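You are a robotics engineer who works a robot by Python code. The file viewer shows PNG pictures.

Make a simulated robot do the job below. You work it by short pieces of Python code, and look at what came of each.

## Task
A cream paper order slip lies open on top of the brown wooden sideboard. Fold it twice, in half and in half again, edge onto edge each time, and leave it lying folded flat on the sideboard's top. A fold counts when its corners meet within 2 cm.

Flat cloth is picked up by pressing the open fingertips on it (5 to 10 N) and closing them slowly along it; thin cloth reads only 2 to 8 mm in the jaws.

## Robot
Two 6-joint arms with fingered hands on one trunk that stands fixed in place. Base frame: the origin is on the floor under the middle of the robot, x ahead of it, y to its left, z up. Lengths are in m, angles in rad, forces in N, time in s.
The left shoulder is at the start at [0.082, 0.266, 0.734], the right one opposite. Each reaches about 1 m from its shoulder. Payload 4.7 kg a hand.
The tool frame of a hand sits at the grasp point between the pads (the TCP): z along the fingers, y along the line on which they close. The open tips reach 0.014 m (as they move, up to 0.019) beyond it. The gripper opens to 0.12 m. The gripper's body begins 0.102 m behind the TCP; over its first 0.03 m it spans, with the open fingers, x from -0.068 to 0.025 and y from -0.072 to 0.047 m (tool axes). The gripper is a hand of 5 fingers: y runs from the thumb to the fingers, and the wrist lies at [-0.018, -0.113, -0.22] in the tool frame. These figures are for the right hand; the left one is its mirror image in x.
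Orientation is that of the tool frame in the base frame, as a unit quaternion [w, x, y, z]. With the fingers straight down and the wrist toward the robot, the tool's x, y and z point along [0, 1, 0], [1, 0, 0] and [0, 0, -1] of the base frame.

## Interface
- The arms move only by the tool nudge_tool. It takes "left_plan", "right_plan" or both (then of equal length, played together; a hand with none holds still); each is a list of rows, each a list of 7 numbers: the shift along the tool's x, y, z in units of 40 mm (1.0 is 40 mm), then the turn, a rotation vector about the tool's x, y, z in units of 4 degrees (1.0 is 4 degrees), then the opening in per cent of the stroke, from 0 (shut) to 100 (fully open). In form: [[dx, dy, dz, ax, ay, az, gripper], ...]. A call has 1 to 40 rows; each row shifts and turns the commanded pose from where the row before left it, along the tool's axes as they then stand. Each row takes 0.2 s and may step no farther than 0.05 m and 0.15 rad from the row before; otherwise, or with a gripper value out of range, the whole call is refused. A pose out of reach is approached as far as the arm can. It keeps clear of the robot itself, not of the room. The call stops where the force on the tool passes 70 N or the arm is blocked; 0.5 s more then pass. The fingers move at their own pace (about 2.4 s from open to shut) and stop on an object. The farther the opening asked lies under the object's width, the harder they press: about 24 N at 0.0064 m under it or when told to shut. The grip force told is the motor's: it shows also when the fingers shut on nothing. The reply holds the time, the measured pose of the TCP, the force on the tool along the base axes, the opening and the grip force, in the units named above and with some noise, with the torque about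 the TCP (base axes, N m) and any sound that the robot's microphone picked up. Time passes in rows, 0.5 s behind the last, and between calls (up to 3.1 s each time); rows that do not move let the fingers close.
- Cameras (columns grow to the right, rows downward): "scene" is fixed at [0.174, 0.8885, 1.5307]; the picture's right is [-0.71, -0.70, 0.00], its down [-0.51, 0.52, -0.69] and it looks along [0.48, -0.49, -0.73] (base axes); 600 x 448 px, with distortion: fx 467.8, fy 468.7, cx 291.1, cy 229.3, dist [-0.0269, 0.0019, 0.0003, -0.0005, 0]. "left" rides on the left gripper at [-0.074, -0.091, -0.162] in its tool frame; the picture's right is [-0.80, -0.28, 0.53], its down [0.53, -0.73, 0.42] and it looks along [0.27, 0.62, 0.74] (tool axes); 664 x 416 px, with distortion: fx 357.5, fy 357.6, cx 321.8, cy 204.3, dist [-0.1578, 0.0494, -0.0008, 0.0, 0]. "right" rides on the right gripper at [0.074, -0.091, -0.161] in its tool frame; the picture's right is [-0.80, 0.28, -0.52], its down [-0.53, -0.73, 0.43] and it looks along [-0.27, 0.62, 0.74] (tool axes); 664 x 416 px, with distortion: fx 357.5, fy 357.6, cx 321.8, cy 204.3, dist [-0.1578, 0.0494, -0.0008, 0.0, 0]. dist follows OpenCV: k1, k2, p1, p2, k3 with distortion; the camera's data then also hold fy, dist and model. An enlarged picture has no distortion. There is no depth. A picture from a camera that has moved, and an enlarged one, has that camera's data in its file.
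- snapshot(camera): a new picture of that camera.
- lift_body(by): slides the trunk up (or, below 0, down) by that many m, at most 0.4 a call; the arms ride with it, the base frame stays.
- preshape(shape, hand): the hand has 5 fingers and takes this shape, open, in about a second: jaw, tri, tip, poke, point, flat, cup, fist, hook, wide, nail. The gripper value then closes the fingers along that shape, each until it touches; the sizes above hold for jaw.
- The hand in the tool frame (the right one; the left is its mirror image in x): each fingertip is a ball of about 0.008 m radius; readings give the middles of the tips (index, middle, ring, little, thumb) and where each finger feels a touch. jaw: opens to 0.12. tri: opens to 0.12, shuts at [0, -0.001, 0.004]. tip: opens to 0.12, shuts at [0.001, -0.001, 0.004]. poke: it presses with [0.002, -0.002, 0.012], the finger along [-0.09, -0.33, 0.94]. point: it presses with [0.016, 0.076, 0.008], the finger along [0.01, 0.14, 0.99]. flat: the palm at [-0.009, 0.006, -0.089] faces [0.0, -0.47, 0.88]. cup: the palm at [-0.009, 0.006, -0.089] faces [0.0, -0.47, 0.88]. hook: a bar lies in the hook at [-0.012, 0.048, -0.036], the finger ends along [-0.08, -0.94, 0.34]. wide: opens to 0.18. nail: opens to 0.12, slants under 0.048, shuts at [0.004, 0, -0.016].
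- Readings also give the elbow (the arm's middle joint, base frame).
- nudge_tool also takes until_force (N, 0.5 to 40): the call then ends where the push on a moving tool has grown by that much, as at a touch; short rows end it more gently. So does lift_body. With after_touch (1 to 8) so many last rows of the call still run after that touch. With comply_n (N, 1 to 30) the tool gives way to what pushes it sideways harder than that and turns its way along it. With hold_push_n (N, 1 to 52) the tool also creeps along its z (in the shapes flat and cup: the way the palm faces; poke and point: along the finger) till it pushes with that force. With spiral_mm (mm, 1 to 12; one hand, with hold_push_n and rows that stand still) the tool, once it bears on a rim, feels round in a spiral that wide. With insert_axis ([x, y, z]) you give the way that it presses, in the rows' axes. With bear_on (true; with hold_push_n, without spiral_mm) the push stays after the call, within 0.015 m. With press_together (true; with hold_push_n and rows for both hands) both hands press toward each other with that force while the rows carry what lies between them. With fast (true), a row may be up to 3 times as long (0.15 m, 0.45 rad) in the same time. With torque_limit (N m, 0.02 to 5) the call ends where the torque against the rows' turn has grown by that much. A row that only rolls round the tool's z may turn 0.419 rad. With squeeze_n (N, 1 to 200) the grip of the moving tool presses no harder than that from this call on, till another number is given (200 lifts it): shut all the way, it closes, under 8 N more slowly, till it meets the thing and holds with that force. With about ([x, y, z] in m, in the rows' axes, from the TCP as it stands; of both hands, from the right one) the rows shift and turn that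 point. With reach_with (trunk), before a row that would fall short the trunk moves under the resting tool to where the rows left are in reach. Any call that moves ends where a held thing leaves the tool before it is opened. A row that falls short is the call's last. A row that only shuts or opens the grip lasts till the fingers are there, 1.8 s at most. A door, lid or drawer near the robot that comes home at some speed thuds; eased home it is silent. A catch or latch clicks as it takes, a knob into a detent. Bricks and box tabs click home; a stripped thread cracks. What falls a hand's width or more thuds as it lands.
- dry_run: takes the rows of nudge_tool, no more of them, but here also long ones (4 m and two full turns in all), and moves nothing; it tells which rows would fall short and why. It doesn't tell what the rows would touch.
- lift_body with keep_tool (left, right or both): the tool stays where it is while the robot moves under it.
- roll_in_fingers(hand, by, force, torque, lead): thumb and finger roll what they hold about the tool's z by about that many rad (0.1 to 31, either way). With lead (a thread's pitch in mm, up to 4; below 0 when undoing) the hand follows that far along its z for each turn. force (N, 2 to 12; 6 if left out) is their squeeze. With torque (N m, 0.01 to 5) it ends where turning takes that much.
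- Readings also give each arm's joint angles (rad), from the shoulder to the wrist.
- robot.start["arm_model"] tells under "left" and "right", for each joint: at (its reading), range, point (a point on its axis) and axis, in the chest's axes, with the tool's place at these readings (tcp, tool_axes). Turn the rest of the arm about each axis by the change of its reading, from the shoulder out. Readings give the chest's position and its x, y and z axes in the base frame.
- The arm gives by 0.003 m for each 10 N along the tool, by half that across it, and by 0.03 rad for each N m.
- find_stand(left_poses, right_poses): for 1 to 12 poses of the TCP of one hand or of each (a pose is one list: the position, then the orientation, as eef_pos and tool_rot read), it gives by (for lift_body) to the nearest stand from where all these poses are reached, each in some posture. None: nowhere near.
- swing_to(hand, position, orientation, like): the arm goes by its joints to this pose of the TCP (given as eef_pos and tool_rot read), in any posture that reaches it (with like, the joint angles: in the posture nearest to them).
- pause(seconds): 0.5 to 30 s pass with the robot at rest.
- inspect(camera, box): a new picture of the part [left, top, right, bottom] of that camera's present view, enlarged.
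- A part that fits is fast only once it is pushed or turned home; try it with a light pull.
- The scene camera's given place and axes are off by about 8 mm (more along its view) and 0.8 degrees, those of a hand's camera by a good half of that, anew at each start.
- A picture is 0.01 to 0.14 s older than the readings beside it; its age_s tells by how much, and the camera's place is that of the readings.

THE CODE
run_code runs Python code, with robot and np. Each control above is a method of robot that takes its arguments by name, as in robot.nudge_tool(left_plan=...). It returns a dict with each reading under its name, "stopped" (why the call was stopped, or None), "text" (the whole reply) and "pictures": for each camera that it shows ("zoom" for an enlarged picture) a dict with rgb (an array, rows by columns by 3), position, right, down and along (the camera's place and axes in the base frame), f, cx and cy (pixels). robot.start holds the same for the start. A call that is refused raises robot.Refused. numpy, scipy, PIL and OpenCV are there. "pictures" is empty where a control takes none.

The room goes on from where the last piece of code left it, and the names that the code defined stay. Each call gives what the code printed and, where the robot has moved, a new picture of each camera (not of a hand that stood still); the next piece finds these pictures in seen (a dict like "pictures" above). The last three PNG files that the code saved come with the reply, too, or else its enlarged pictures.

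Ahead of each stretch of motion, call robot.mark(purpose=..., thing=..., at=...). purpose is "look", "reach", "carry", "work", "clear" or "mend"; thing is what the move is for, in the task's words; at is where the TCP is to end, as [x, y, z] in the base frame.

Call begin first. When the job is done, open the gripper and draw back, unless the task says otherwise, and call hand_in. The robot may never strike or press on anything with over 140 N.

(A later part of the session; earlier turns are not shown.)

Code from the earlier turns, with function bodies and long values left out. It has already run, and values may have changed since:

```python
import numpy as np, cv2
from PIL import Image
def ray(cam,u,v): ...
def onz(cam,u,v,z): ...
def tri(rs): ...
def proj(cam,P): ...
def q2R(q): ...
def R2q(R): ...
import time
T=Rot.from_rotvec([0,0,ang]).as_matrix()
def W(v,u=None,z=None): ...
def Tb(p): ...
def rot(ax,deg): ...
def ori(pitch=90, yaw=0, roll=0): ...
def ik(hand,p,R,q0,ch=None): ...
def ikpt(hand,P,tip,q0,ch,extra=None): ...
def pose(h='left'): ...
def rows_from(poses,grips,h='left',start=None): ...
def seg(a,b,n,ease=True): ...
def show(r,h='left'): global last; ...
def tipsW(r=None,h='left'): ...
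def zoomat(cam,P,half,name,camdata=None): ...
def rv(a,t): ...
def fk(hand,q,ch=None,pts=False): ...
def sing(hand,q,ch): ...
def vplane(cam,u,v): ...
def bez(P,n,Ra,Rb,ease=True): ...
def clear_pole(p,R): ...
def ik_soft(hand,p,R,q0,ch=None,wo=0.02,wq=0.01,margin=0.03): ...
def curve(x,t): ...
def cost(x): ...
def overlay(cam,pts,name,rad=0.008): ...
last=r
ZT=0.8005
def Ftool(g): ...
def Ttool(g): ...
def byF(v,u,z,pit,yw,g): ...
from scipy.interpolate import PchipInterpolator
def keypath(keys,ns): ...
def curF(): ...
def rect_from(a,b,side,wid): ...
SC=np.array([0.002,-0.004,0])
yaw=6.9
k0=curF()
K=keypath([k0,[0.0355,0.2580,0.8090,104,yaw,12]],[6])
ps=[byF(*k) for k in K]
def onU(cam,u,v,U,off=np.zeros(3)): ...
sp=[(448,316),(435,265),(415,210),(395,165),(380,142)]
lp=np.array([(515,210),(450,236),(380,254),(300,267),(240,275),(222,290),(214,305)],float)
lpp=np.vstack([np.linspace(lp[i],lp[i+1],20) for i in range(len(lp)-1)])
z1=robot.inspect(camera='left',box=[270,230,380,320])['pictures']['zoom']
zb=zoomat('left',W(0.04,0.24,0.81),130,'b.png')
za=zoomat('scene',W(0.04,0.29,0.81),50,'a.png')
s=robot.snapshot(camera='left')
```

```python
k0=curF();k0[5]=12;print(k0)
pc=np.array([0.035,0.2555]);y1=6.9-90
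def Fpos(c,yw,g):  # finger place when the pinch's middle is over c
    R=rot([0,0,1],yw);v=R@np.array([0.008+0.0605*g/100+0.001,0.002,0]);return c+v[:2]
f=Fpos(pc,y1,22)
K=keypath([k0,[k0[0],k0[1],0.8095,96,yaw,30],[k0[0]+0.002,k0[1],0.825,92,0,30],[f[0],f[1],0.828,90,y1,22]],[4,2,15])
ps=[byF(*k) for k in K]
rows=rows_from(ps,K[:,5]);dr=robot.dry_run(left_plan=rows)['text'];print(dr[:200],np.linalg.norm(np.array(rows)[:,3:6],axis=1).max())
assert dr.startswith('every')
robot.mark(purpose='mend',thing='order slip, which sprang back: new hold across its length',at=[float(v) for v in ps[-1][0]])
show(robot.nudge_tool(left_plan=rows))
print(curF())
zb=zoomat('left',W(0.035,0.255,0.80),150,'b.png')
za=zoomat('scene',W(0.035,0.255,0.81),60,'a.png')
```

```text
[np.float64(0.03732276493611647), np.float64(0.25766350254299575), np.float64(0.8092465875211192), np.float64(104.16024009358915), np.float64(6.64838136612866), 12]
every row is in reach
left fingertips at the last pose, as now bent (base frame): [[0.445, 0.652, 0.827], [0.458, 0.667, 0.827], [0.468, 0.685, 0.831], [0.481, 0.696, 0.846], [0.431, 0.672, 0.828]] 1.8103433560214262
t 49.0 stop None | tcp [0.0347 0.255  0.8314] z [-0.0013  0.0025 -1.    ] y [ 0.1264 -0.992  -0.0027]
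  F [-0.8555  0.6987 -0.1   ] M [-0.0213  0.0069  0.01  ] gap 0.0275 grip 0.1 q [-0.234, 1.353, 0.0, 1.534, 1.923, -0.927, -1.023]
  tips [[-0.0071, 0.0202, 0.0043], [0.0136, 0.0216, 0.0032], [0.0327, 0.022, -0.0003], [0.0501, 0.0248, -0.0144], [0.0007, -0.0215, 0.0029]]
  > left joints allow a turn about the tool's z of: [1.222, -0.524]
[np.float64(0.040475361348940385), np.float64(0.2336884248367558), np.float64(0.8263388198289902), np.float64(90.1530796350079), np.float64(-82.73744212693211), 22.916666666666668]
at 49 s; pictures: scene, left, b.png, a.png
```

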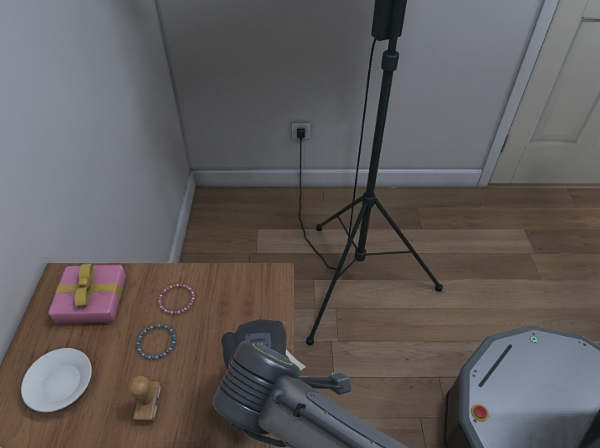

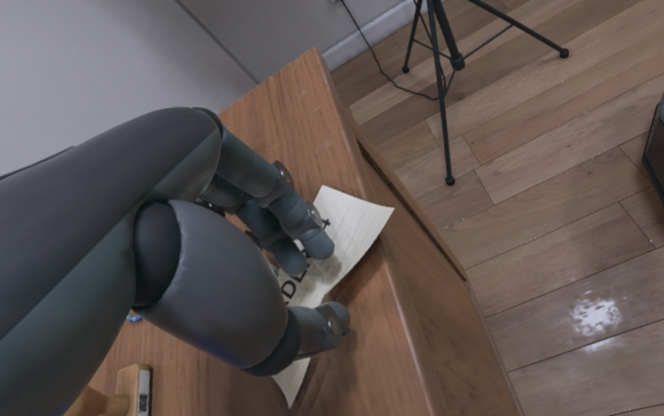

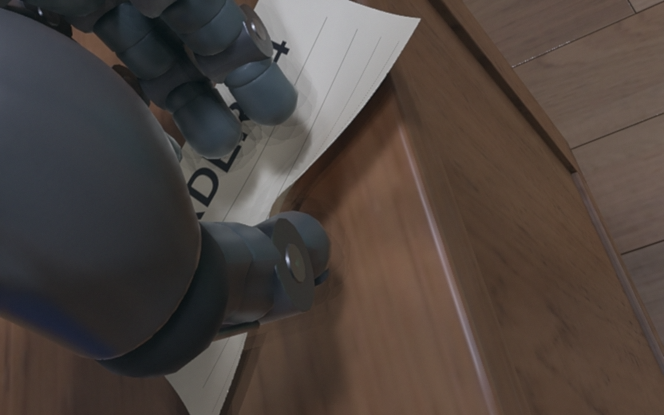

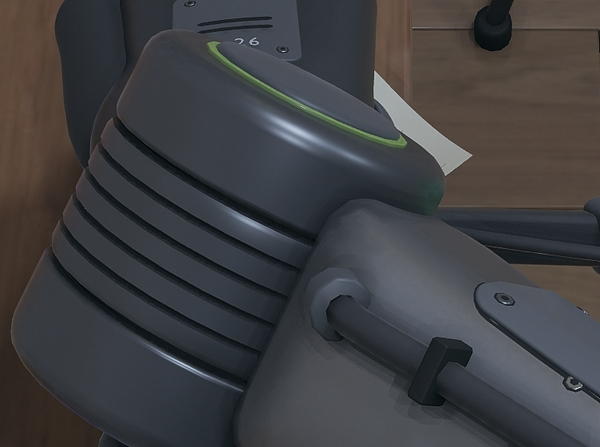

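```python
box=[200,160,440,416]
z1=robot.inspect(camera='left',box=box)['pictures']['zoom'];Image.fromarray(z1['rgb']).save('a.png')
show(robot.pause(seconds=2))
z2=robot.inspect(camera='left',box=box)['pictures']['zoom'];Image.fromarray(z2['rgb']).save('b.png')
```

```text
t 51.0 stop None | tcp [0.0346 0.2551 0.8314] z [-0.0019  0.007  -1.    ] y [ 0.1282 -0.9917 -0.0071]
  F [ 0.6315  0.5013 -0.5   ] M [-0.0214  0.021  -0.02  ] gap 0.0275 grip 0.1 q [-0.234, 1.353, 0.0, 1.534, 1.92, -0.927, -1.019]
  tips [[-0.0071, 0.0202, 0.0043], [0.0136, 0.0216, 0.0032], [0.0327, 0.022, -0.0003], [0.0501, 0.0248, -0.0144], [0.0007, -0.0215, 0.0029]]
  > left_mean force: [0.03, -0.03, 0.19]
  > right_mean force: [-0.07, 0.06, -0.08]
at 51 s; pictures: scene, a.png, b.png
```

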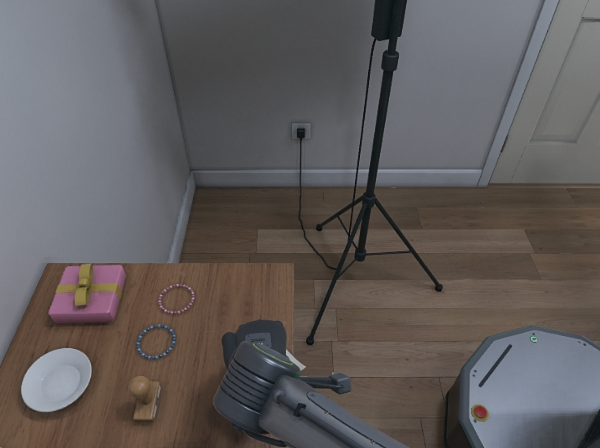

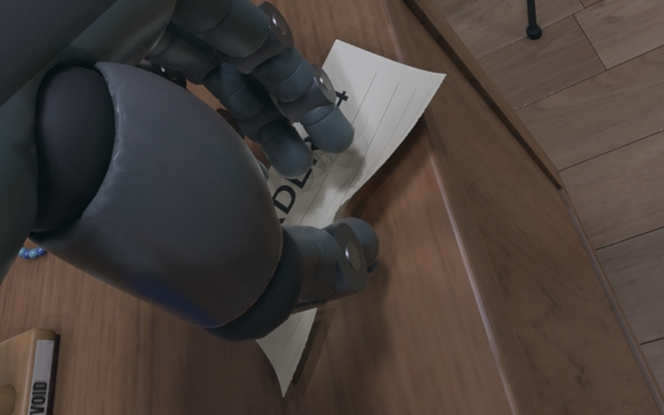

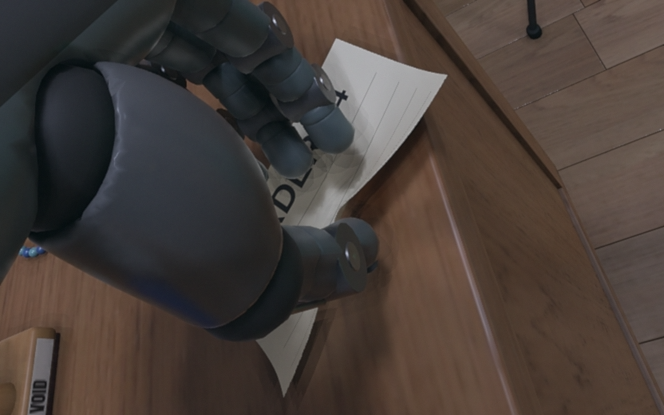

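```python
L7=robot.snapshot(camera='left')['pictures']['left']
def sray(cam,u,v):
    o,d=ray(cam,u,v);return o+T@SC,d
p,e=tri([sray(za,472,155),ray(z2,447,73)]);print('near-right',Tb(p),e)
print('far-right',Tb(onz(z2,336,39,ZT)))
for zz in [0.8,0.81,0.82,0.83]:
    print(zz,'near-left',Tb(onz(z2,283,396,zz)),'left end pt',Tb(onz(z2,257,341,zz)),'kink',Tb(onz(z2,340,208,zz)))
print('far edge',[Tb(onz(z2,*p,ZT)) for p in [(322,68),(271,168)]])
print([Tb(t) for t in tipsW()])
z3=robot.inspect(camera='left',box=[265,235,375,345])['pictures']['zoom'];Image.fromarray(z3['rgb']).save('a.png')
z4=robot.inspect(camera='left',box=[250,340,360,416])['pictures']['zoom'];Image.fromarray(z4['rgb']).save('b.png')
```

```text
near-right [-0.0184  0.2386  0.8369] [np.float64(0.0007410835627090911), np.float64(0.0007410835627089371)]
far-right [0.0343 0.1696 0.8005]
0.8 near-left [0.0891 0.3121 0.8   ] left end pt [0.099  0.2907 0.8   ] kink [0.0502 0.2516 0.8   ]
0.81 near-left [0.0819 0.3133 0.81  ] left end pt [0.0912 0.293  0.81  ] kink [0.045 0.256 0.81 ]
0.82 near-left [0.0746 0.3145 0.82  ] left end pt [0.0835 0.2954 0.82  ] kink [0.0398 0.2603 0.82  ]
0.83 near-left [0.0674 0.3158 0.83  ] left end pt [0.0757 0.2977 0.83  ] kink [0.0346 0.2647 0.83  ]
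far edge [array([0.045 , 0.1816, 0.8005]), array([0.0817, 0.2204, 0.8005])]
[array([0.0301, 0.2342, 0.827 ]), array([0.0508, 0.2355, 0.828 ]), array([0.0698, 0.2375, 0.8315]), array([0.0875, 0.2369, 0.8456]), array([0.0325, 0.2766, 0.8287])]
at 51 s; pictures: a.png, b.png
```

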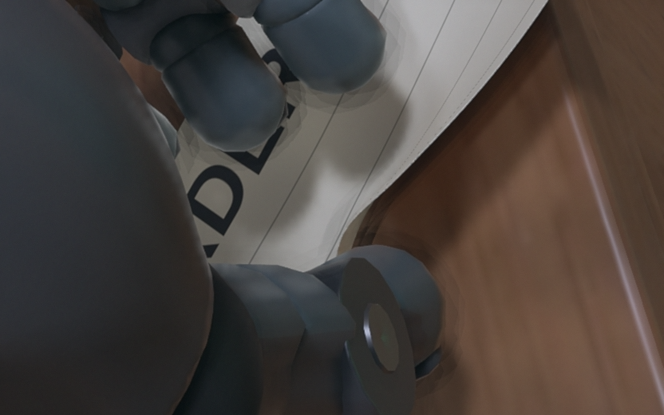

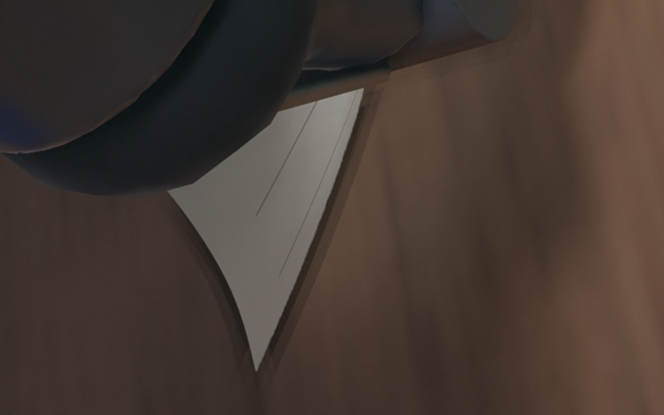

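```python
from scipy.optimize import minimize
def sim2d(path,L=76,pin=5,N=18,ky=1/14,mu=1.0,pre=((44,16,50),),draw=None,lean=35):
    # x = distance behind the pinning fingertip (mm), z up. path: thumb centre (x,z)
    h=(L-pin)/N; s=pin+h*np.arange(N)
    tp=np.zeros(N)
    for c,w,a in pre:
        m=np.clip((w/2-np.abs(s-c))/h+0.5,0,1); tp+=m/m.sum()*np.radians(a)
    th=np.cumsum(tp);anchor=None;out=[];kc=2.0/100
    sub=np.arange(1,2*N+1)/2
    def pts(th):
        return np.vstack([[0,0],np.cumsum(h*np.c_[np.cos(th),np.sin(th)],0)])
    M=np.zeros((2*N+1,N+1))
    for j in range(2*N+1): M[j,j//2]+=.5;M[j,(j+1)//2]+=.5
    for (tx,tz) in path:
        C=np.array([tx,tz]);pit=np.arctan2(tz-8,tx)
        at=np.pi/2+np.radians(-lean)+pit; af=np.pi/2+np.radians(lean)+pit
        caps=[(np.array([0,8.]),np.array([np.cos(af),np.sin(af)]),25,7.9),(C,np.array([np.cos(at),np.sin(at)]),30,9.5)]
        def cont(Q,c):
            t=np.clip((Q-c[0])@c[1],0,c[2]);d=Q-c[0]-t[:,None]*c[1];n=np.linalg.norm(d,axis=1)+1e-9
            return np.maximum(c[3]-n,0),d/n[:,None]
        def E(th):
            b=np.diff(np.r_[0,th])-tp;e=.5*np.sum(b*b)/h;g=(b-np.r_[b[1:],0])/h
            Q=M@pts(th);G=np.zeros_like(Q)
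            z=np.minimum(Q[:,1],0);e+=.5*kc*np.sum(z*z);G[:,1]+=kc*z
            for c in caps:
                p,n=cont(Q,c);e+=.5*kc*np.sum(p*p);G-=kc*p[:,None]*n
            if anchor is not None:
                j,off,tn,fm,pit0=anchor;dp=pit-pit0
                o2=np.array([off[0]*np.cos(dp)-off[1]*np.sin(dp),off[0]*np.sin(dp)+off[1]*np.cos(dp)])
                u=(Q[j]-C-o2)@tn;r=np.sqrt(u*u+0.01);e+=fm*r;G[j]+=fm*u/r*tn
            GP=M.T@G;S=np.cumsum(GP[::-1],0)[::-1][1:]
            return e,g+h*(-np.sin(th)*S[:,0]+np.cos(th)*S[:,1])
        th=minimize(E,th,jac=True,method='BFGS',options=dict(gtol=1e-7,maxiter=200)).x
        b=np.diff(np.r_[0,th])-tp;tp+=np.sign(b)*np.maximum(np.abs(b)-ky*h,0)
        Q=M@pts(th);p,n=cont(Q,caps[1])
        if p.sum()>0:
            j=int(np.argmax(p));anchor=(j,Q[j]-C,np.array([-n[j,1],n[j,0]]),mu*kc*p.sum(),pit)
        else: anchor=None
        out.append((pts(th),C,caps))
    return out,tp,s
def drawsim(results,name,W_=330,H_=170,sc=3,cols=3):
    rowsn=(len(results)+cols-1)//cols;im=np.full((H_*rowsn,W_*cols,3),255,np.uint8)
    for k,(lab,out) in enumerate(results):
        ox,oy=(k%cols)*W_+70,(k//cols+1)*H_-8
        f=lambda p:(int(ox+sc*p[0]),int(oy-sc*p[1]))
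        ids=np.linspace(0,len(out)-1,7).astype(int)
        for i,j in enumerate(ids):
            P,C,caps=out[j];col=(int(255*i/6),60,int(255-255*i/6))
            cv2.polylines(im,[np.array([f(p) for p in P])],False,col,2 if i==6 else 1);cv2.circle(im,f(C),2,col,-1)
        for c in caps: cv2.circle(im,f(c[0]),int(c[3]*sc),(120,120,120),1)
        cv2.putText(im,lab,(ox-65,oy-H_+22),0,0.42,(0,0,0),1)
    Image.fromarray(im).save(name)
def dens(keys,step=0.6):
    keys=np.array(keys,float);t=np.r_[0,np.cumsum(np.linalg.norm(np.diff(keys,axis=0),axis=1))]
    return PchipInterpolator(t,keys)(np.linspace(0,t[-1],int(t[-1]/step)))
res=[];t0=time.time()
for nm,keys in dict(A=[(70,22),(45,30),(28,26),(26,12)],B=[(70,22),(45,32),(22,23),(27,12)],C=[(70,25),(46,35),(30,28),(21,20),(25,12)]).items():
    for mu in [0.4,0.8,1.2]:
        out,tp,s=sim2d(dens(keys),mu=mu);res.append((f'{nm} mu{mu} set{np.degrees(tp.sum()):.0f} at{s[np.argmax(tp)]:.0f}',out))
drawsim(res,'a.png');print(time.time()-t0)
```

```text
15.949926137924194
at 51 s; pictures: a.png
```

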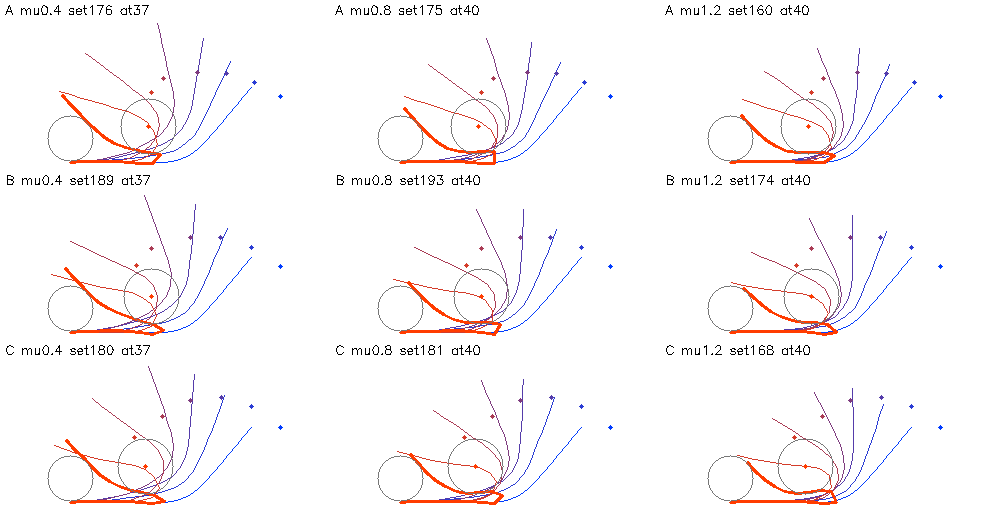

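```python
k0=curF();k0[5]=22
yw=-43;nv=np.array([np.cos(np.radians(yw)),np.sin(np.radians(yw))]);fe=np.array([0.0776,0.216])
f=fe-0.008*nv
gof=lambda d:(d-18)/120*100
K=keypath([k0,[0.058,0.224,0.825,93,-63,36],[f[0],f[1],0.8165,97,yw,gof(76)]],[4,5])
ps=[byF(*k) for k in K]
for k,(p,R) in zip(K,ps): t=Tb(p+R@Ttool(k[5]));print(k,t,(t[:2]-fe)@nv)
rows=rows_from(ps,K[:,5]);dr=robot.dry_run(left_plan=rows)['text'];print(dr[:60])
assert dr.startswith('every')
robot.mark(purpose='reach',thing='order slip, its far edge',at=[float(v) for v in ps[-1][0]])
show(robot.nudge_tool(left_plan=rows))
print(curF())
zb=zoomat('left',W(0.05,0.24,0.80),150,'b.png')
za=zoomat('scene',W(0.05,0.255,0.81),60,'a.png')
```

```text
[  0.0454   0.2306   0.8261  91.0065 -77.4078  25.8685] [0.0318 0.2778 0.8285] -0.0756575790661883
[  0.05     0.2277   0.8259  91.6381 -72.3733  29.5234] [0.031  0.2776 0.8289] -0.0761009638373322
[  0.0543   0.2254   0.8255  92.3028 -67.5607  32.9166] [0.0296 0.2773 0.8293] -0.07690865032530261
[  0.058   0.224   0.825  93.    -63.     36.   ] [0.0276 0.277  0.8297] -0.07817318434250141
[  0.0613   0.2232   0.8242  93.7308 -58.6475  38.8439] [0.0253 0.2766 0.8299] -0.07960328560068151
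[  0.0644   0.2225   0.8228  94.4968 -54.452   41.5299] [0.0227 0.2757 0.8296] -0.0808198567479337
[  0.0672   0.2219   0.821   95.2974 -50.4327  44.0274] [0.0201 0.2743 0.8291] -0.08181928033302087
[  0.0697   0.2216   0.8189  96.1319 -46.609   46.3054] [0.0174 0.2726 0.8282] -0.08261747795074997
[  0.0717   0.2215   0.8165  97.     -43.      48.3333] [0.0147 0.2706 0.8273] -0.0832507035096327
every row is in reach
left fingertips at the last pose, as n
t 53.3 stop None | tcp [0.0433 0.2437 0.8245] z [-0.0895  0.0761 -0.9931] y [ 0.7235 -0.6803 -0.1173]
  F [0.2072 0.4971 0.1   ] M [ 0.0071 -0.007  -0.02  ] gap 0.0573 grip 0.0 q [-0.253, 1.346, 0.0, 1.754, 1.232, -0.846, 0.169]
  tips [[-0.0078, 0.0367, 0.0054], [0.0128, 0.0367, 0.0037], [0.0328, 0.0378, 0.0002], [0.0517, 0.0406, -0.0138], [0.0018, -0.0381, 0.0033]]
  > left joints allow a turn about the tool's z of: [1.745, -1.396]
[np.float64(0.07156473801056876), np.float64(0.22115876416332914), np.float64(0.8151900405042892), np.float64(96.73663355923728), np.float64(-43.19497295124948), 47.75]
at 53 s; pictures: scene, left, b.png, a.png
```

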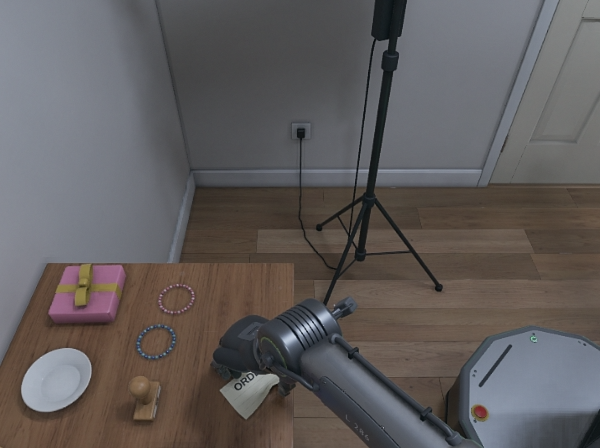

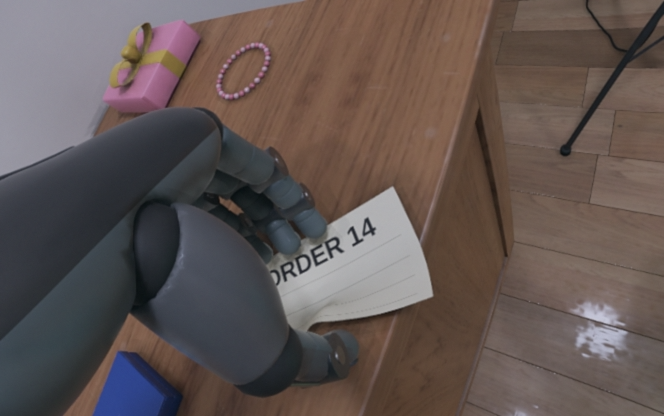

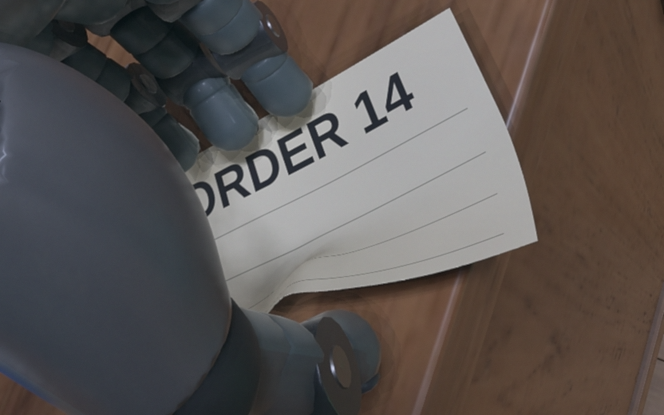

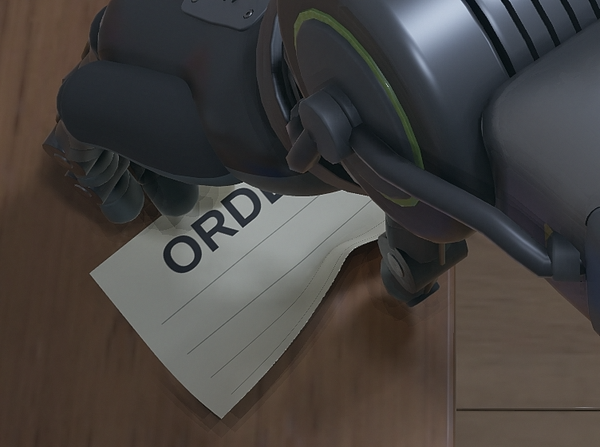

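```python
FR=Tb(onz(zb,451,8,ZT));FL=Tb(onz(za,89,273,ZT))+SC;print(FR,FL,np.linalg.norm(FR-FL))
e1=Tb(onz(zb,315,88,ZT));e2=Tb(onz(zb,205,150,ZT));print(e1,e2,Tb(onz(za,243,183,ZT))+SC)
def PF(P): # paper frame: behind far edge, along, height (mm)
    P=np.array(P);return np.array([-(P[:2]-fe)@nv,(P[:2]-fe)@np.array([-nv[1],nv[0]]),P[2]-ZT])*1000
print('far edge pts',PF(FR),PF(e1),PF(e2),PF(FL))
p,e=tri([sray(za,350,250),ray(zb,283,298)]);print('kink',PF(Tb(p)),e)
for zz in [0.805,0.81,0.815,0.82,0.825]:
    print(zz,'NR',PF(Tb(onz(zb,538,241,zz))),'NL',PF(Tb(onz(za,221,418,zz))+SC),'kink',PF(Tb(onz(zb,283,298,zz))),PF(Tb(onz(za,350,250,zz))+SC))
print([PF(Tb(t)) for t in tipsW()])
```

```text
[0.0333 0.1747 0.8005] [0.1221 0.2634 0.8005] 0.1254363101666494
[0.0687 0.2097 0.8005] [0.1012 0.2406 0.8005] [0.0735 0.2315 0.8005]
far edge pts [  4.2826 -60.4026   0.    ] [  2.2521 -10.691    0.    ] [-0.4792 34.07    0.    ] [-0.2162 64.953   0.    ]
kink [65.8601  9.3738 28.8903] [np.float64(0.000828876715221511), np.float64(0.0008288767152213458)]
0.805 NR [ 76.077  -49.7986   4.5   ] NL [67.6725 68.4675  4.5   ] kink [57.6441 22.0223  4.5   ] [58.1962  1.8661  4.5   ]
0.81 NR [ 77.1069 -50.495    9.5   ] NL [69.358  69.5546  9.5   ] kink [59.1512 19.4663  9.5   ] [59.9471  3.4122  9.5   ]
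0.815 NR [ 78.1368 -51.1914  14.5   ] NL [71.0435 70.6418 14.5   ] kink [60.6584 16.9102 14.5   ] [61.6979  4.9582 14.5   ]
0.82 NR [ 79.1666 -51.8877  19.5   ] NL [72.729  71.7289 19.5   ] kink [62.1655 14.3541 19.5   ] [63.4487  6.5042 19.5   ]
0.825 NR [ 80.1965 -52.5841  24.5   ] NL [74.4146 72.8161 24.5   ] kink [63.6727 11.7981 24.5   ] [65.1995  8.0503 24.5   ]
[array([  8.2033, -11.1443,  14.3778]), array([ 7.9338,  9.4644, 15.9462]), array([ 6.3627, 29.4783, 19.1766]), array([ 1.8752, 48.4417, 32.6414]), array([82.2072, -1.2294, 25.1816])]
at 53 s; pictures: none, as the robot has not moved
```

```python
ev=np.array([-nv[1],nv[0]]);fe=fe-0.0015*nv+0.003*ev
yw=-45;nv=np.array([np.cos(np.radians(yw)),np.sin(np.radians(yw))]);ev=np.array([-nv[1],nv[0]])
f=fe-0.008*nv+0.003*ev
def thumbkey(x,z,f,zF):  # thumb centre x behind the pin, z over the top (mm)
    d=np.hypot(x,z-10);return [f[0],f[1],zF,90+np.degrees(np.arctan2(z-10,x)),yw,gof(d)]
k0=curF();k0[5]=48.3
K=keypath([k0,thumbkey(75.5,18,f,0.8125),thumbkey(75.5,18,f,0.806)],[2,4]);K[:,5]=48.3
show(robot.nudge_tool(left_plan=rows_from([byF(*k) for k in K],K[:,5]),until_force=3))
k0=curF();k0[5]=48.3;print(k0);assert last['stopped']
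zF=k0[2]-0.001
tp_=dens([(75.5,18),(57,21),(43,29),(27,26)],5.0)[1:];print(tp_)
K=np.array([thumbkey(75.5,18,f,zF)]*2+[thumbkey(x,z,f,zF-0.001*i/len(tp_)) for i,(x,z) in enumerate(tp_)]);K[:2,5]=48.3;print(K)
ps=[byF(*k) for k in K]
rows=rows_from(ps,K[:,5]);dr=robot.dry_run(left_plan=rows)['text'];print(dr[:60]);assert dr.startswith('every')
robot.mark(purpose='work',thing='order slip, first fold',at=[float(v) for v in ps[-1][0]])
show(robot.nudge_tool(left_plan=rows,hold_push_n=5))
print(curF(),[PF(Tb(t)) for t in tipsW()])
zb=zoomat('left',W(0.055,0.24,0.81),130,'b.png')
za=zoomat('scene',W(0.06,0.26,0.81),55,'a.png')
```

```text
t 55.2 stop stopped in row 6 (left hand): the force on the tool changed by as much as was asked; the commanded pose now lies on the row's line, as far along as the tool got | tcp [0.0465 0.2494 0.8181] z [-0.0764  0.0774 -0.9941] y [ 0.7059 -0.6999 -0.1087]
  F [-0.2814 -0.1442 -0.2   ] M [-0.014  -0.0143 -0.02  ] gap 0.0576 grip 0.0 q [-0.257, 1.335, 0.0, 1.726, 1.257, -0.826, 0.096]
  tips [[-0.0078, 0.0367, 0.0054], [0.0128, 0.0367, 0.0037], [0.0328, 0.0378, 0.0002], [0.0517, 0.0406, -0.0138], [0.0018, -0.0381, 0.0033]]
  > left joints allow a turn about the tool's z of: [1.745, -1.571]
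  > stopped in row 6 (left hand): the force on the tool changed by as much as was asked; the commanded pose now lies on the row's line, as far along as the tool got
[np.float64(0.07434288641715936), np.float64(0.225966918589198), np.float64(0.8091050576639379), np.float64(96.2429746453677), np.float64(-44.76080477126636), 48.3]
[[69.6365 18.3658]
 [63.993  19.3066]
 [58.5719 20.5874]
 [53.4537 22.7808]
 [48.6429 26.562 ]
 [43.7037 28.9557]
 [38.3765 28.8898]
 [32.8028 28.1083]
 [27.     26.    ]]
[[  0.075    0.227    0.8081  96.0485 -45.      48.3   ]
 [  0.075    0.227    0.8081  96.0485 -45.      48.3   ]
 [  0.075    0.227    0.8081  96.8504 -45.      43.4477]
 [  0.075    0.227    0.808   98.2746 -45.      38.8885]
 [  0.075    0.227    0.8079 100.2461 -45.      34.6009]
 [  0.075    0.227    0.8078 103.447  -45.      30.8004]
 [  0.075    0.227    0.8077 108.8027 -45.      27.8209]
 [  0.075    0.227    0.8075 113.4479 -45.      24.6979]
 [  0.075    0.227    0.8074 116.2075 -45.      20.6447]
 [  0.075    0.227    0.8073 118.9002 -45.      16.2243]
 [  0.075    0.227    0.8072 120.6507 -45.      11.1539]]
every row is in reach
left fingertips at the last pose, as n
t 58.0 stop None | tcp [0.0666 0.2327 0.8181] z [-0.344   0.3542 -0.8696] y [ 0.616  -0.6138 -0.4938]
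  F [ 2.131  -0.9689  7.8   ] M [-0.1173 -0.2911  0.02  ] gap 0.02 grip 10.1 q [0.183, 1.096, 0.0, 1.452, 1.087, -1.559, -0.065]
  tips [[-0.0067, 0.0129, 0.0023], [0.0135, 0.0139, 0.0025], [0.0329, 0.0152, 0.0002], [0.05, 0.0183, -0.0148], [-0.0012, -0.0078, 0.0005]]
  > left_touch: [-, [0.0135, 0.0361, 0.0], -, -, -]
  > left joints allow a turn about the tool's z of: [1.047, -1.047]
[np.float64(0.078187782992621), np.float64(0.22546128744708227), np.float64(0.8048445180550526), np.float64(119.58918510561456), np.float64(-45.12612671037869), 16.666666666666668] [array([ 7.8664, -5.5674,  9.1833]), array([ 7.0511, 14.6351,  8.658 ]), array([ 4.7422, 34.02  , 10.1528]), array([-5.3975, 51.0162, 21.7862]), array([24.9662, -0.1129, 21.0081])]
at 58 s; pictures: scene, left, b.png, a.png
```

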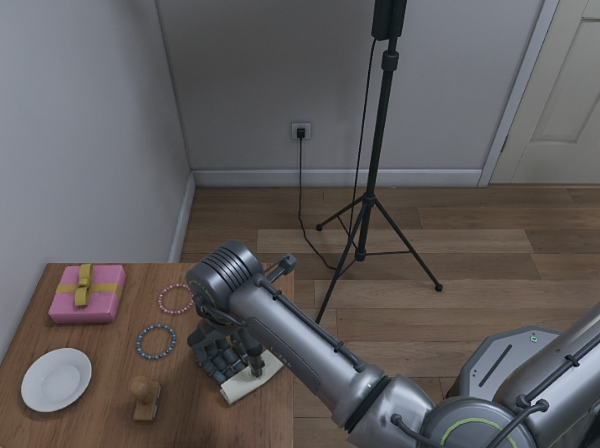

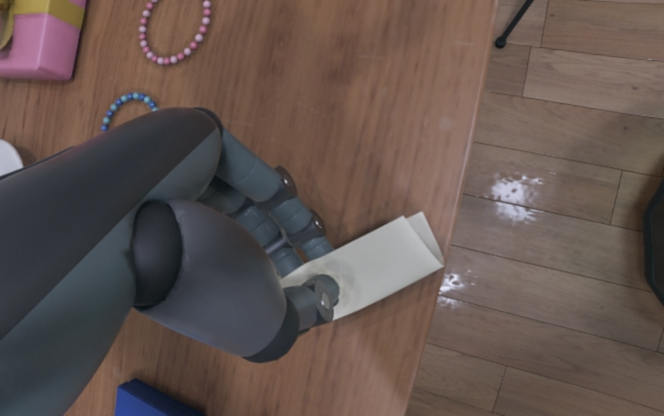

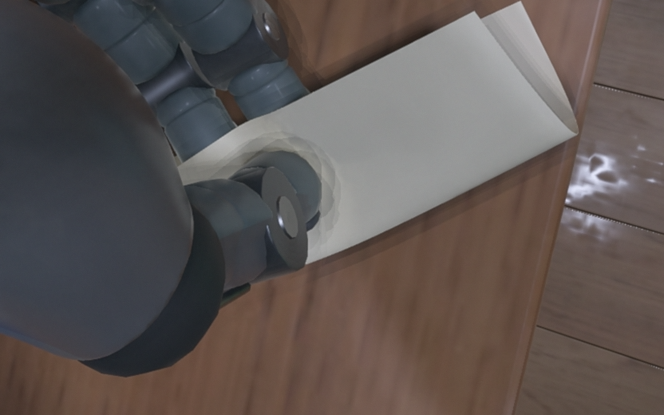

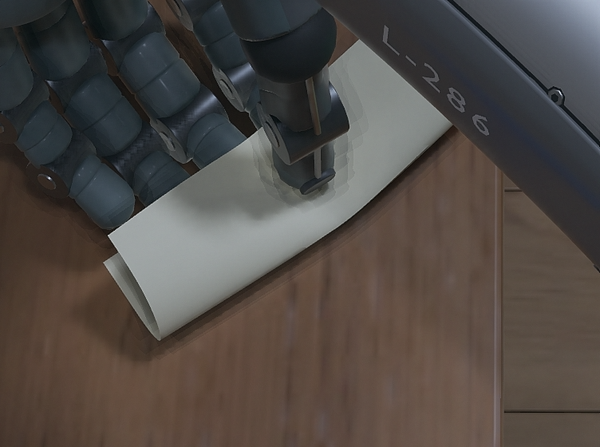

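```python
show(robot.pause(seconds=0.5))
print([PF(Tb(t)) for t in tipsW()])
zb=robot.inspect(camera='left',box=[330,190,470,300])['pictures']['zoom'];Image.fromarray(zb['rgb']).save('b.png')
za=robot.inspect(camera='scene',box=[210,355,290,415])['pictures']['zoom'];Image.fromarray(za['rgb']).save('a.png')
```

```text
t 58.6 stop None | tcp [0.0667 0.2318 0.8176] z [-0.344   0.3542 -0.8696] y [ 0.616  -0.6138 -0.4938]
  F [ 1.6396 -1.3273  7.2   ] M [-0.125  -0.2275  0.01  ] gap 0.0151 grip 9.3 q [0.183, 1.096, 0.0, 1.454, 1.086, -1.557, -0.065]
  tips [[-0.0067, 0.01, 0.0028], [0.0126, 0.0122, 0.0021], [0.0328, 0.0125, 0.0006], [0.05, 0.0143, -0.0147], [-0.0013, -0.0049, 0.0003]]
  > left_mean force: [2.78, 0.95, 8.18]
  > left_touch: [-, [0.0134, 0.035, -0.0001], -, -, -]
  > right_mean force: [-0.05, -0.3, 0.09]
[array([ 9.9292, -6.1613,  9.6804]), array([ 7.6279, 13.1365,  9.3388]), array([ 6.582 , 33.3256, 10.6374]), array([-2.5756, 50.4176, 23.1742]), array([21.6399, -0.8028, 19.2494])]
at 59 s; pictures: scene, left, b.png, a.png
```

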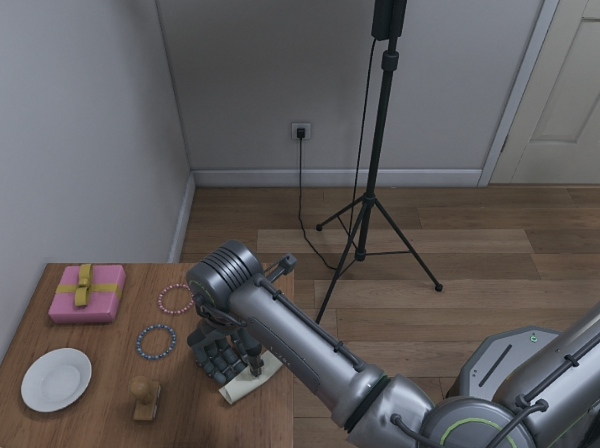

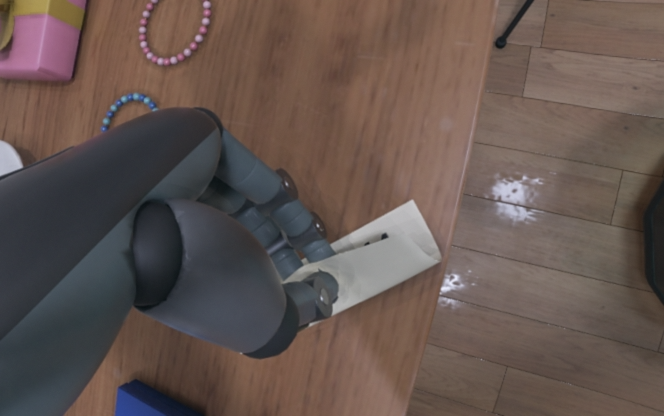

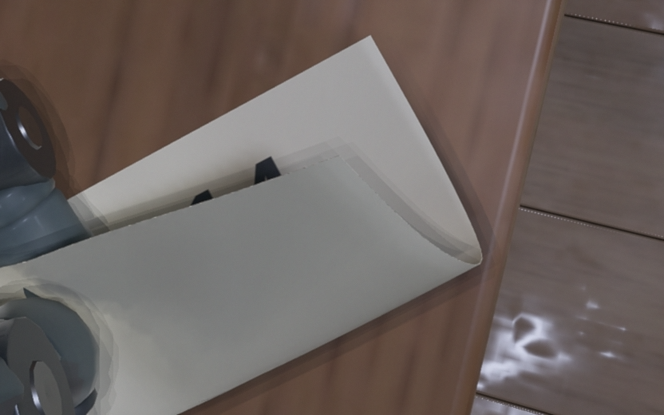

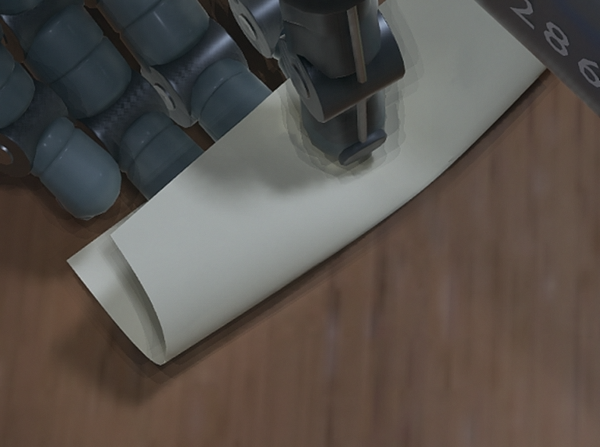

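```python
print('far-left',PF(Tb(onz(za,67,261,ZT))+SC),'far-right',PF(Tb(onz(zb,371,36,ZT))))
for zz in [0.804,0.808]:
    print(zz,[PF(Tb(onz(za,*p,zz))+SC) for p in [(160,365),(300,275),(420,195),(550,72)]],[PF(Tb(onz(zb,*p,zz))) for p in [(482,260),(180,413)]])
for zz in [0.815,0.82,0.825]:
    print(zz,'flap edge',[PF(Tb(onz(za,*p,zz))+SC) for p in [(111,234),(200,152),(280,85)]],[PF(Tb(onz(zb,*p,zz))) for p in [(338,155),(90,238)]])
```

```text
far-left [-0.5282 62.9084  0.    ] far-right [  6.4895 -62.4601   0.    ]
0.804 [array([33.1746, 63.9662,  3.5   ]), array([39.2075, 29.4912,  3.5   ]), array([44.0685, -1.5452,  3.5   ]), array([ 43.15  , -42.5308,   3.5   ])] [array([ 42.5663, -58.5137,   3.5   ]), array([40.8877, -6.833 ,  3.5   ])]
0.808 [array([34.7447, 64.7826,  7.5   ]), array([40.7443, 30.4973,  7.5   ]), array([45.5785, -0.3683,  7.5   ]), array([ 44.6652, -41.1283,   7.5   ])] [array([ 42.0728, -58.8288,   7.5   ]), array([40.4279, -8.1859,  7.5   ])]
0.815 flap edge [array([ 7.7294, 55.2917, 14.5   ]), array([ 6.7953, 29.4017, 14.5   ]), array([ 7.1516,  6.4142, 14.5   ])] [array([ 19.1467, -50.4537,  14.5   ]), array([ 10.9512, -12.2546,  14.5   ])]
0.82 flap edge [array([ 9.8998, 56.3885, 19.5   ]), array([ 8.9723, 30.6793, 19.5   ]), array([ 9.3261,  7.8524, 19.5   ])] [array([ 19.1159, -51.0848,  19.5   ]), array([ 11.1381, -13.9006,  19.5   ])]
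0.825 flap edge [array([12.0703, 57.4852, 24.5   ]), array([11.1493, 31.9569, 24.5   ]), array([11.5006,  9.2906, 24.5   ])] [array([ 19.0851, -51.7159,  24.5   ]), array([ 11.3251, -15.5466,  24.5   ])]
at 59 s; pictures: none, as the robot has not moved
```

```python
def keyT(b,a,z,pit,yw_,g):
    # key in F terms, from the thumb centre at paper-frame (b,a,z) in mm
    c=fe-b/1000*nv+a/1000*ev;R=T.T@ori(pit,yw_);F=np.r_[c,ZT+z/1000]+R@(Ftool(g)-Ttool(g));return list(F)+[pit,yw_,g]
k0=curF();k0[5]=11
p,R=pose();k0[:3]=Tb(p+R@Ftool(11))
keys=[k0,keyT(36,1,19,106,yw,11),keyT(37,1,15,94,yw,17),keyT(37,1,13,86,yw,26)]
K=keypath(keys,[4,3,3]);K[:,5]=[11,11,11,11,11,14,17,20,23,26]
for k in K:
    p,R=byF(*k);print(k,PF(k[:3]),PF(Tb(p+R@Ttool(k[5]))))
show(robot.nudge_tool(left_plan=rows_from([byF(*k) for k in K],K[:,5])))
print([PF(Tb(t)) for t in tipsW()])
show(robot.nudge_tool(left_plan=[[0,0,0,0,0,0,26]]*5,hold_push_n=9))
print([PF(Tb(t)) for t in tipsW()])
zb=zoomat('left',W(0.055,0.235,0.805),130,'b.png')
za=zoomat('scene',W(0.06,0.26,0.81),55,'a.png')
```

```text
[  0.0762   0.2266   0.807  116.4402 -45.0785  11.    ] [6.9113 3.5913 6.4937] [34.184   0.6287 21.729 ]
[  0.0763   0.2266   0.8079 113.1123 -45.0383  11.    ] [6.8096 3.6775 7.3844] [34.9186  0.6963 21.0111]
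[  0.0765   0.2266   0.8087 109.6256 -45.0104  11.    ] [6.6452 3.8153 8.2068] [35.5294  0.8205 20.0989]
[  0.0768   0.2266   0.8095 106.     -45.      11.    ] [6.4221 4.     8.9582] [36.  1. 19.]
[  0.0779   0.2256   0.8101 101.9607 -45.      11.    ] [5.0006 4.0918 9.5698] [35.2124  1.0918 17.5031]
[  0.08     0.2235   0.8106  97.7137 -45.      14.    ] [ 2.0523  4.0459 10.1195] [36.3361  1.0459 16.2769]
[  0.0822   0.2212   0.8113  94.     -45.      17.    ] [-1.2018  4.     10.825 ] [37.  1. 15.]
[  0.0845   0.2189   0.8124  90.9481 -45.      20.    ] [-4.4447  4.     11.8835] [37.5248  1.     14.0783]
[  0.0871   0.2163   0.8138  88.2519 -45.      23.    ] [-8.1281  4.     13.2849] [37.4964  1.     13.3932]
[  0.09     0.2134   0.8154  86.     -45.      26.    ] [-12.1848   4.      14.9357] [37.  1. 13.]
t 61.3 stop None | tcp [0.0694 0.2301 0.8154] z [ 0.0321 -0.0399 -0.9987] y [ 0.7033 -0.7091  0.0509]
  F [ 0.0042 -0.4242  2.7   ] M [ 0.0417  0.0711 -0.01  ] gap 0.0325 grip 0.0 q [-0.262, 1.292, 0.0, 1.698, 1.243, -0.658, 0.052]
  tips [[-0.0072, 0.0247, 0.0049], [0.0126, 0.0245, 0.0042], [0.0332, 0.0255, 0.001], [0.0493, 0.0268, -0.0142], [-0.0002, -0.0253, 0.0028]]
  > left_touch: [-, -, -, -, [-0.0054, -0.0279, 0.0142]]
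  > left joints allow a turn about the tool's z of: [1.92, -1.745]
[array([-10.7506,  -6.0949,  11.3024]), array([-10.602 ,  13.7093,  11.8864]), array([-11.528 ,  34.3224,  15.0241]), array([-12.1231,  50.5004,  30.1851]), array([39.2603,  1.1217, 10.8164])]
t 62.6 stop None | tcp [0.0694 0.2291 0.8141] z [ 0.0301 -0.0379 -0.9988] y [ 0.7054 -0.7072  0.0481]
  F [ 1.7698 -0.1946  7.7   ] M [0.0906 0.1353 0.02  ] gap 0.0326 grip 0.0 q [-0.257, 1.288, 0.0, 1.696, 1.244, -0.663, 0.049]
  tips [[-0.0069, 0.0252, 0.0051], [0.0126, 0.0245, 0.0042], [0.0332, 0.0255, 0.001], [0.0493, 0.0268, -0.0142], [-0.0002, -0.0253, 0.0028]]
  > left_mean force: [0.78, 0.33, 7.38]
  > left_touch: [-, -, -, -, [-0.0037, -0.0285, 0.0138]]
  > right_mean force: [-0.3, -0.19, 0.07]
  > left joints allow a turn about the tool's z of: [1.92, -1.745]
[array([-11.9773,  -6.4198,   9.7551]), array([-11.265 ,  13.0857,  10.5154]), array([-12.1417,  33.7015,  13.6488]), array([-12.7342,  49.8825,  28.8069]), array([38.5645,  0.3575,  9.5876])]
at 63 s; pictures: scene, left, b.png, a.png
```

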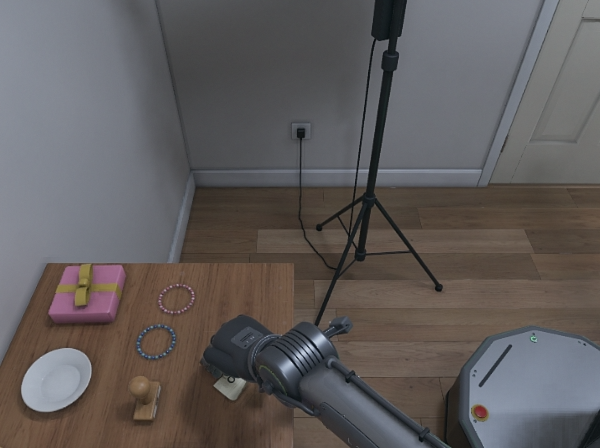

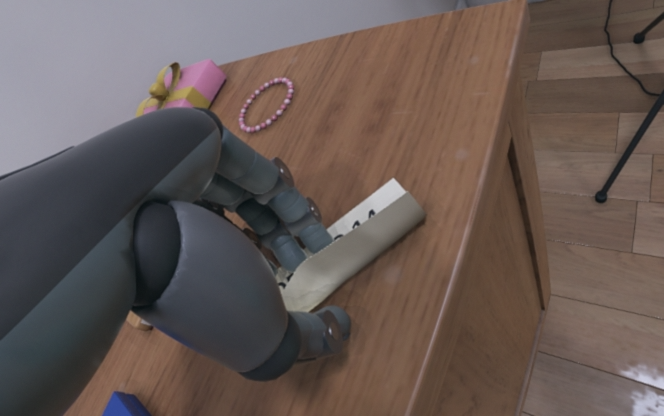

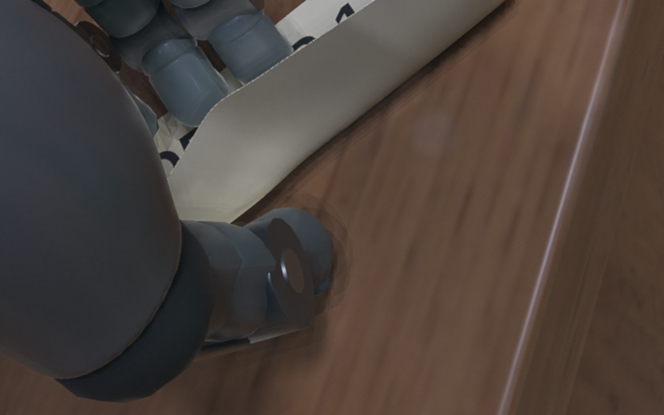

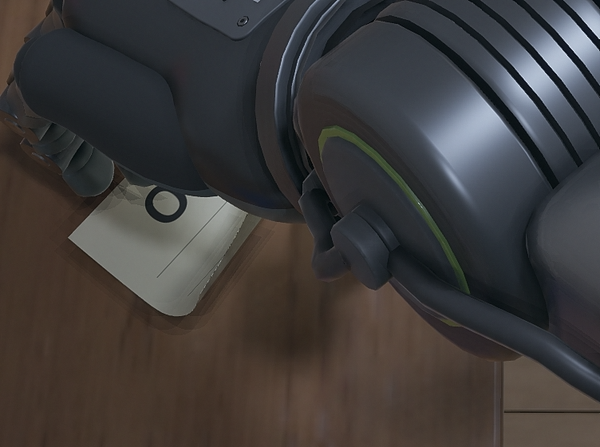

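```python
zb=robot.inspect(camera='left',box=[255,160,445,350])['pictures']['zoom'];Image.fromarray(zb['rgb']).save('b.png')
za=robot.inspect(camera='scene',box=[195,355,275,415])['pictures']['zoom'];Image.fromarray(za['rgb']).save('a.png')
zc=robot.inspect(camera='left',box=[350,165,450,245])['pictures']['zoom'];Image.fromarray(zc['rgb']).save('c.png')
```

```text
at 63 s; pictures: b.png, a.png, c.png
```

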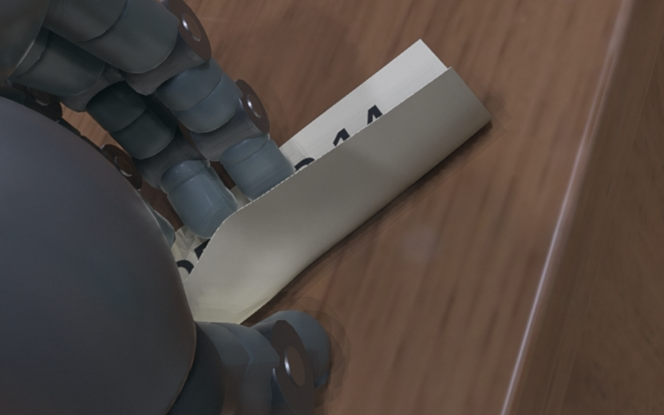

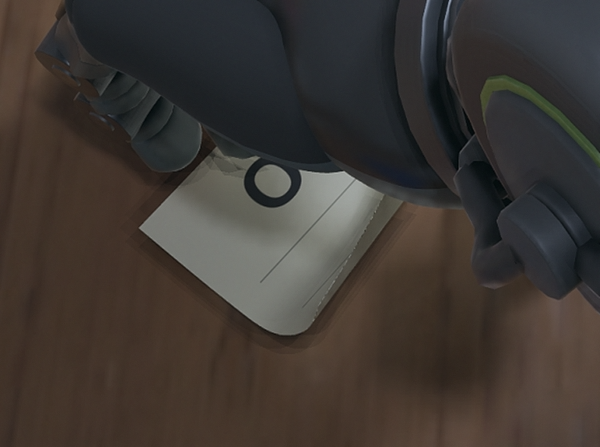

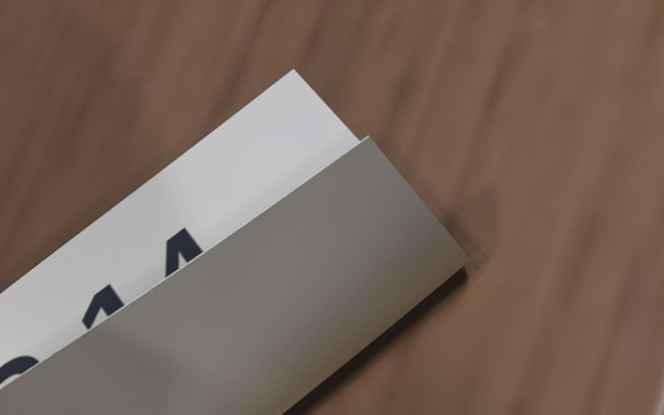

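```python
FR=Tb(onz(zb,420,39,ZT));FL=Tb(onz(za,139,229,ZT))+SC;print('far',PF(FR),PF(FL),np.linalg.norm(FR-FL))
print('far edge',[PF(Tb(onz(zb,*p,ZT))) for p in [(350,92),(281,147)]],PF(Tb(onz(za,215,148,ZT))+SC))
for zz in [0.803,0.808]:
    print(zz,'fold',[PF(Tb(onz(zb,*p,zz))) for p in [(491,119),(400,195),(305,267),(245,322)]],[PF(Tb(onz(za,*p,zz))+SC) for p in [(300,333),(402,205)]])
for zz in [0.82,0.825,0.83,0.835]:
    print(zz,'edge',[PF(Tb(onz(zb,*p,zz))) for p in [(451,67),(350,137),(235,212),(183,286)]],[PF(Tb(onz(za,*p,zz))+SC) for p in [(312,322),(383,195)]])
print('lines',[PF(Tb(onz(za,*p,ZT))+SC) for p in [(261,282),(303,308)]])
```

```text
far [-33.2003 -59.5985   0.    ] [-12.372   64.4328   0.    ] 0.1257679236930364
far edge [array([-30.5104, -33.5554,   0.    ]), array([-26.8097,  -6.4117,   0.    ])] [-15.4355  40.4355   0.    ]
0.803 fold [array([  4.8184, -65.0482,   2.5   ]), array([ 10.684 , -34.6821,   2.5   ]), array([15.1305, -2.2944,  2.5   ]), array([20.6065, 19.8466,  2.5   ])] [array([31.7532, 54.82  ,  2.5   ]), array([25.3192, 20.0587,  2.5   ])]
0.808 fold [array([  7.9857, -65.2666,   7.5   ]), array([ 13.6807, -35.7837,   7.5   ]), array([17.9978, -4.3381,  7.5   ]), array([23.3146, 17.159 ,  7.5   ])] [array([33.7228, 55.9018,  7.5   ]), array([27.3331, 21.3795,  7.5   ])]
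0.82 edge [array([ -3.5187, -64.1392,  19.5   ]), array([ -1.5676, -32.887 ,  19.5   ]), array([-0.5108,  5.1879, 19.5   ]), array([11.3541, 26.2525, 19.5   ])] [array([38.403 , 55.1649, 19.5   ]), array([27.5505, 25.9775, 19.5   ])]
0.825 edge [array([  0.2653, -64.4109,  24.5   ]), array([  2.1534, -34.1675,  24.5   ]), array([ 3.1761,  2.6784, 24.5   ]), array([14.658, 23.063, 24.5  ])] [array([40.3729, 56.2702, 24.5   ]), array([29.5968, 27.2882, 24.5   ])]
0.83 edge [array([  4.0493, -64.6826,  29.5   ]), array([  5.8744, -35.448 ,  29.5   ]), array([ 6.863,  0.169, 29.5  ]), array([17.9619, 19.8736, 29.5   ])] [array([42.3429, 57.3755, 29.5   ]), array([31.6431, 28.5988, 29.5   ])]
0.835 edge [array([  7.8333, -64.9543,  34.5   ]), array([  9.5954, -36.7285,  34.5   ]), array([10.5499, -2.3405, 34.5   ]), array([21.2658, 16.6842, 34.5   ])] [array([44.3128, 58.4808, 34.5   ]), array([33.6894, 29.9095, 34.5   ])]
lines [array([15.9884, 52.9895,  0.    ]), array([26.9454, 50.2283,  0.    ])]
at 63 s; pictures: none, as the robot has not moved
```

```python
res=[]
for nm,keys in dict(D=[(55,14),(40,21),(27,20),(28,11)],E=[(55,14),(40,22),(24,19),(25,11)],F=[(55,14),(42,23),(30,22),(24,17),(27,11)]).items():
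    for mu in [0.3,0.7,1.2]:
        out,tp,s=sim2d(dens(keys),mu=mu,pin=6,pre=((43,14,98),));res.append((f'{nm} mu{mu} set{np.degrees(tp.sum()):.0f} at{s[np.argmax(tp)]:.0f}',out))
drawsim(res,'a.png')
```

```text
at 63 s; pictures: a.png
```

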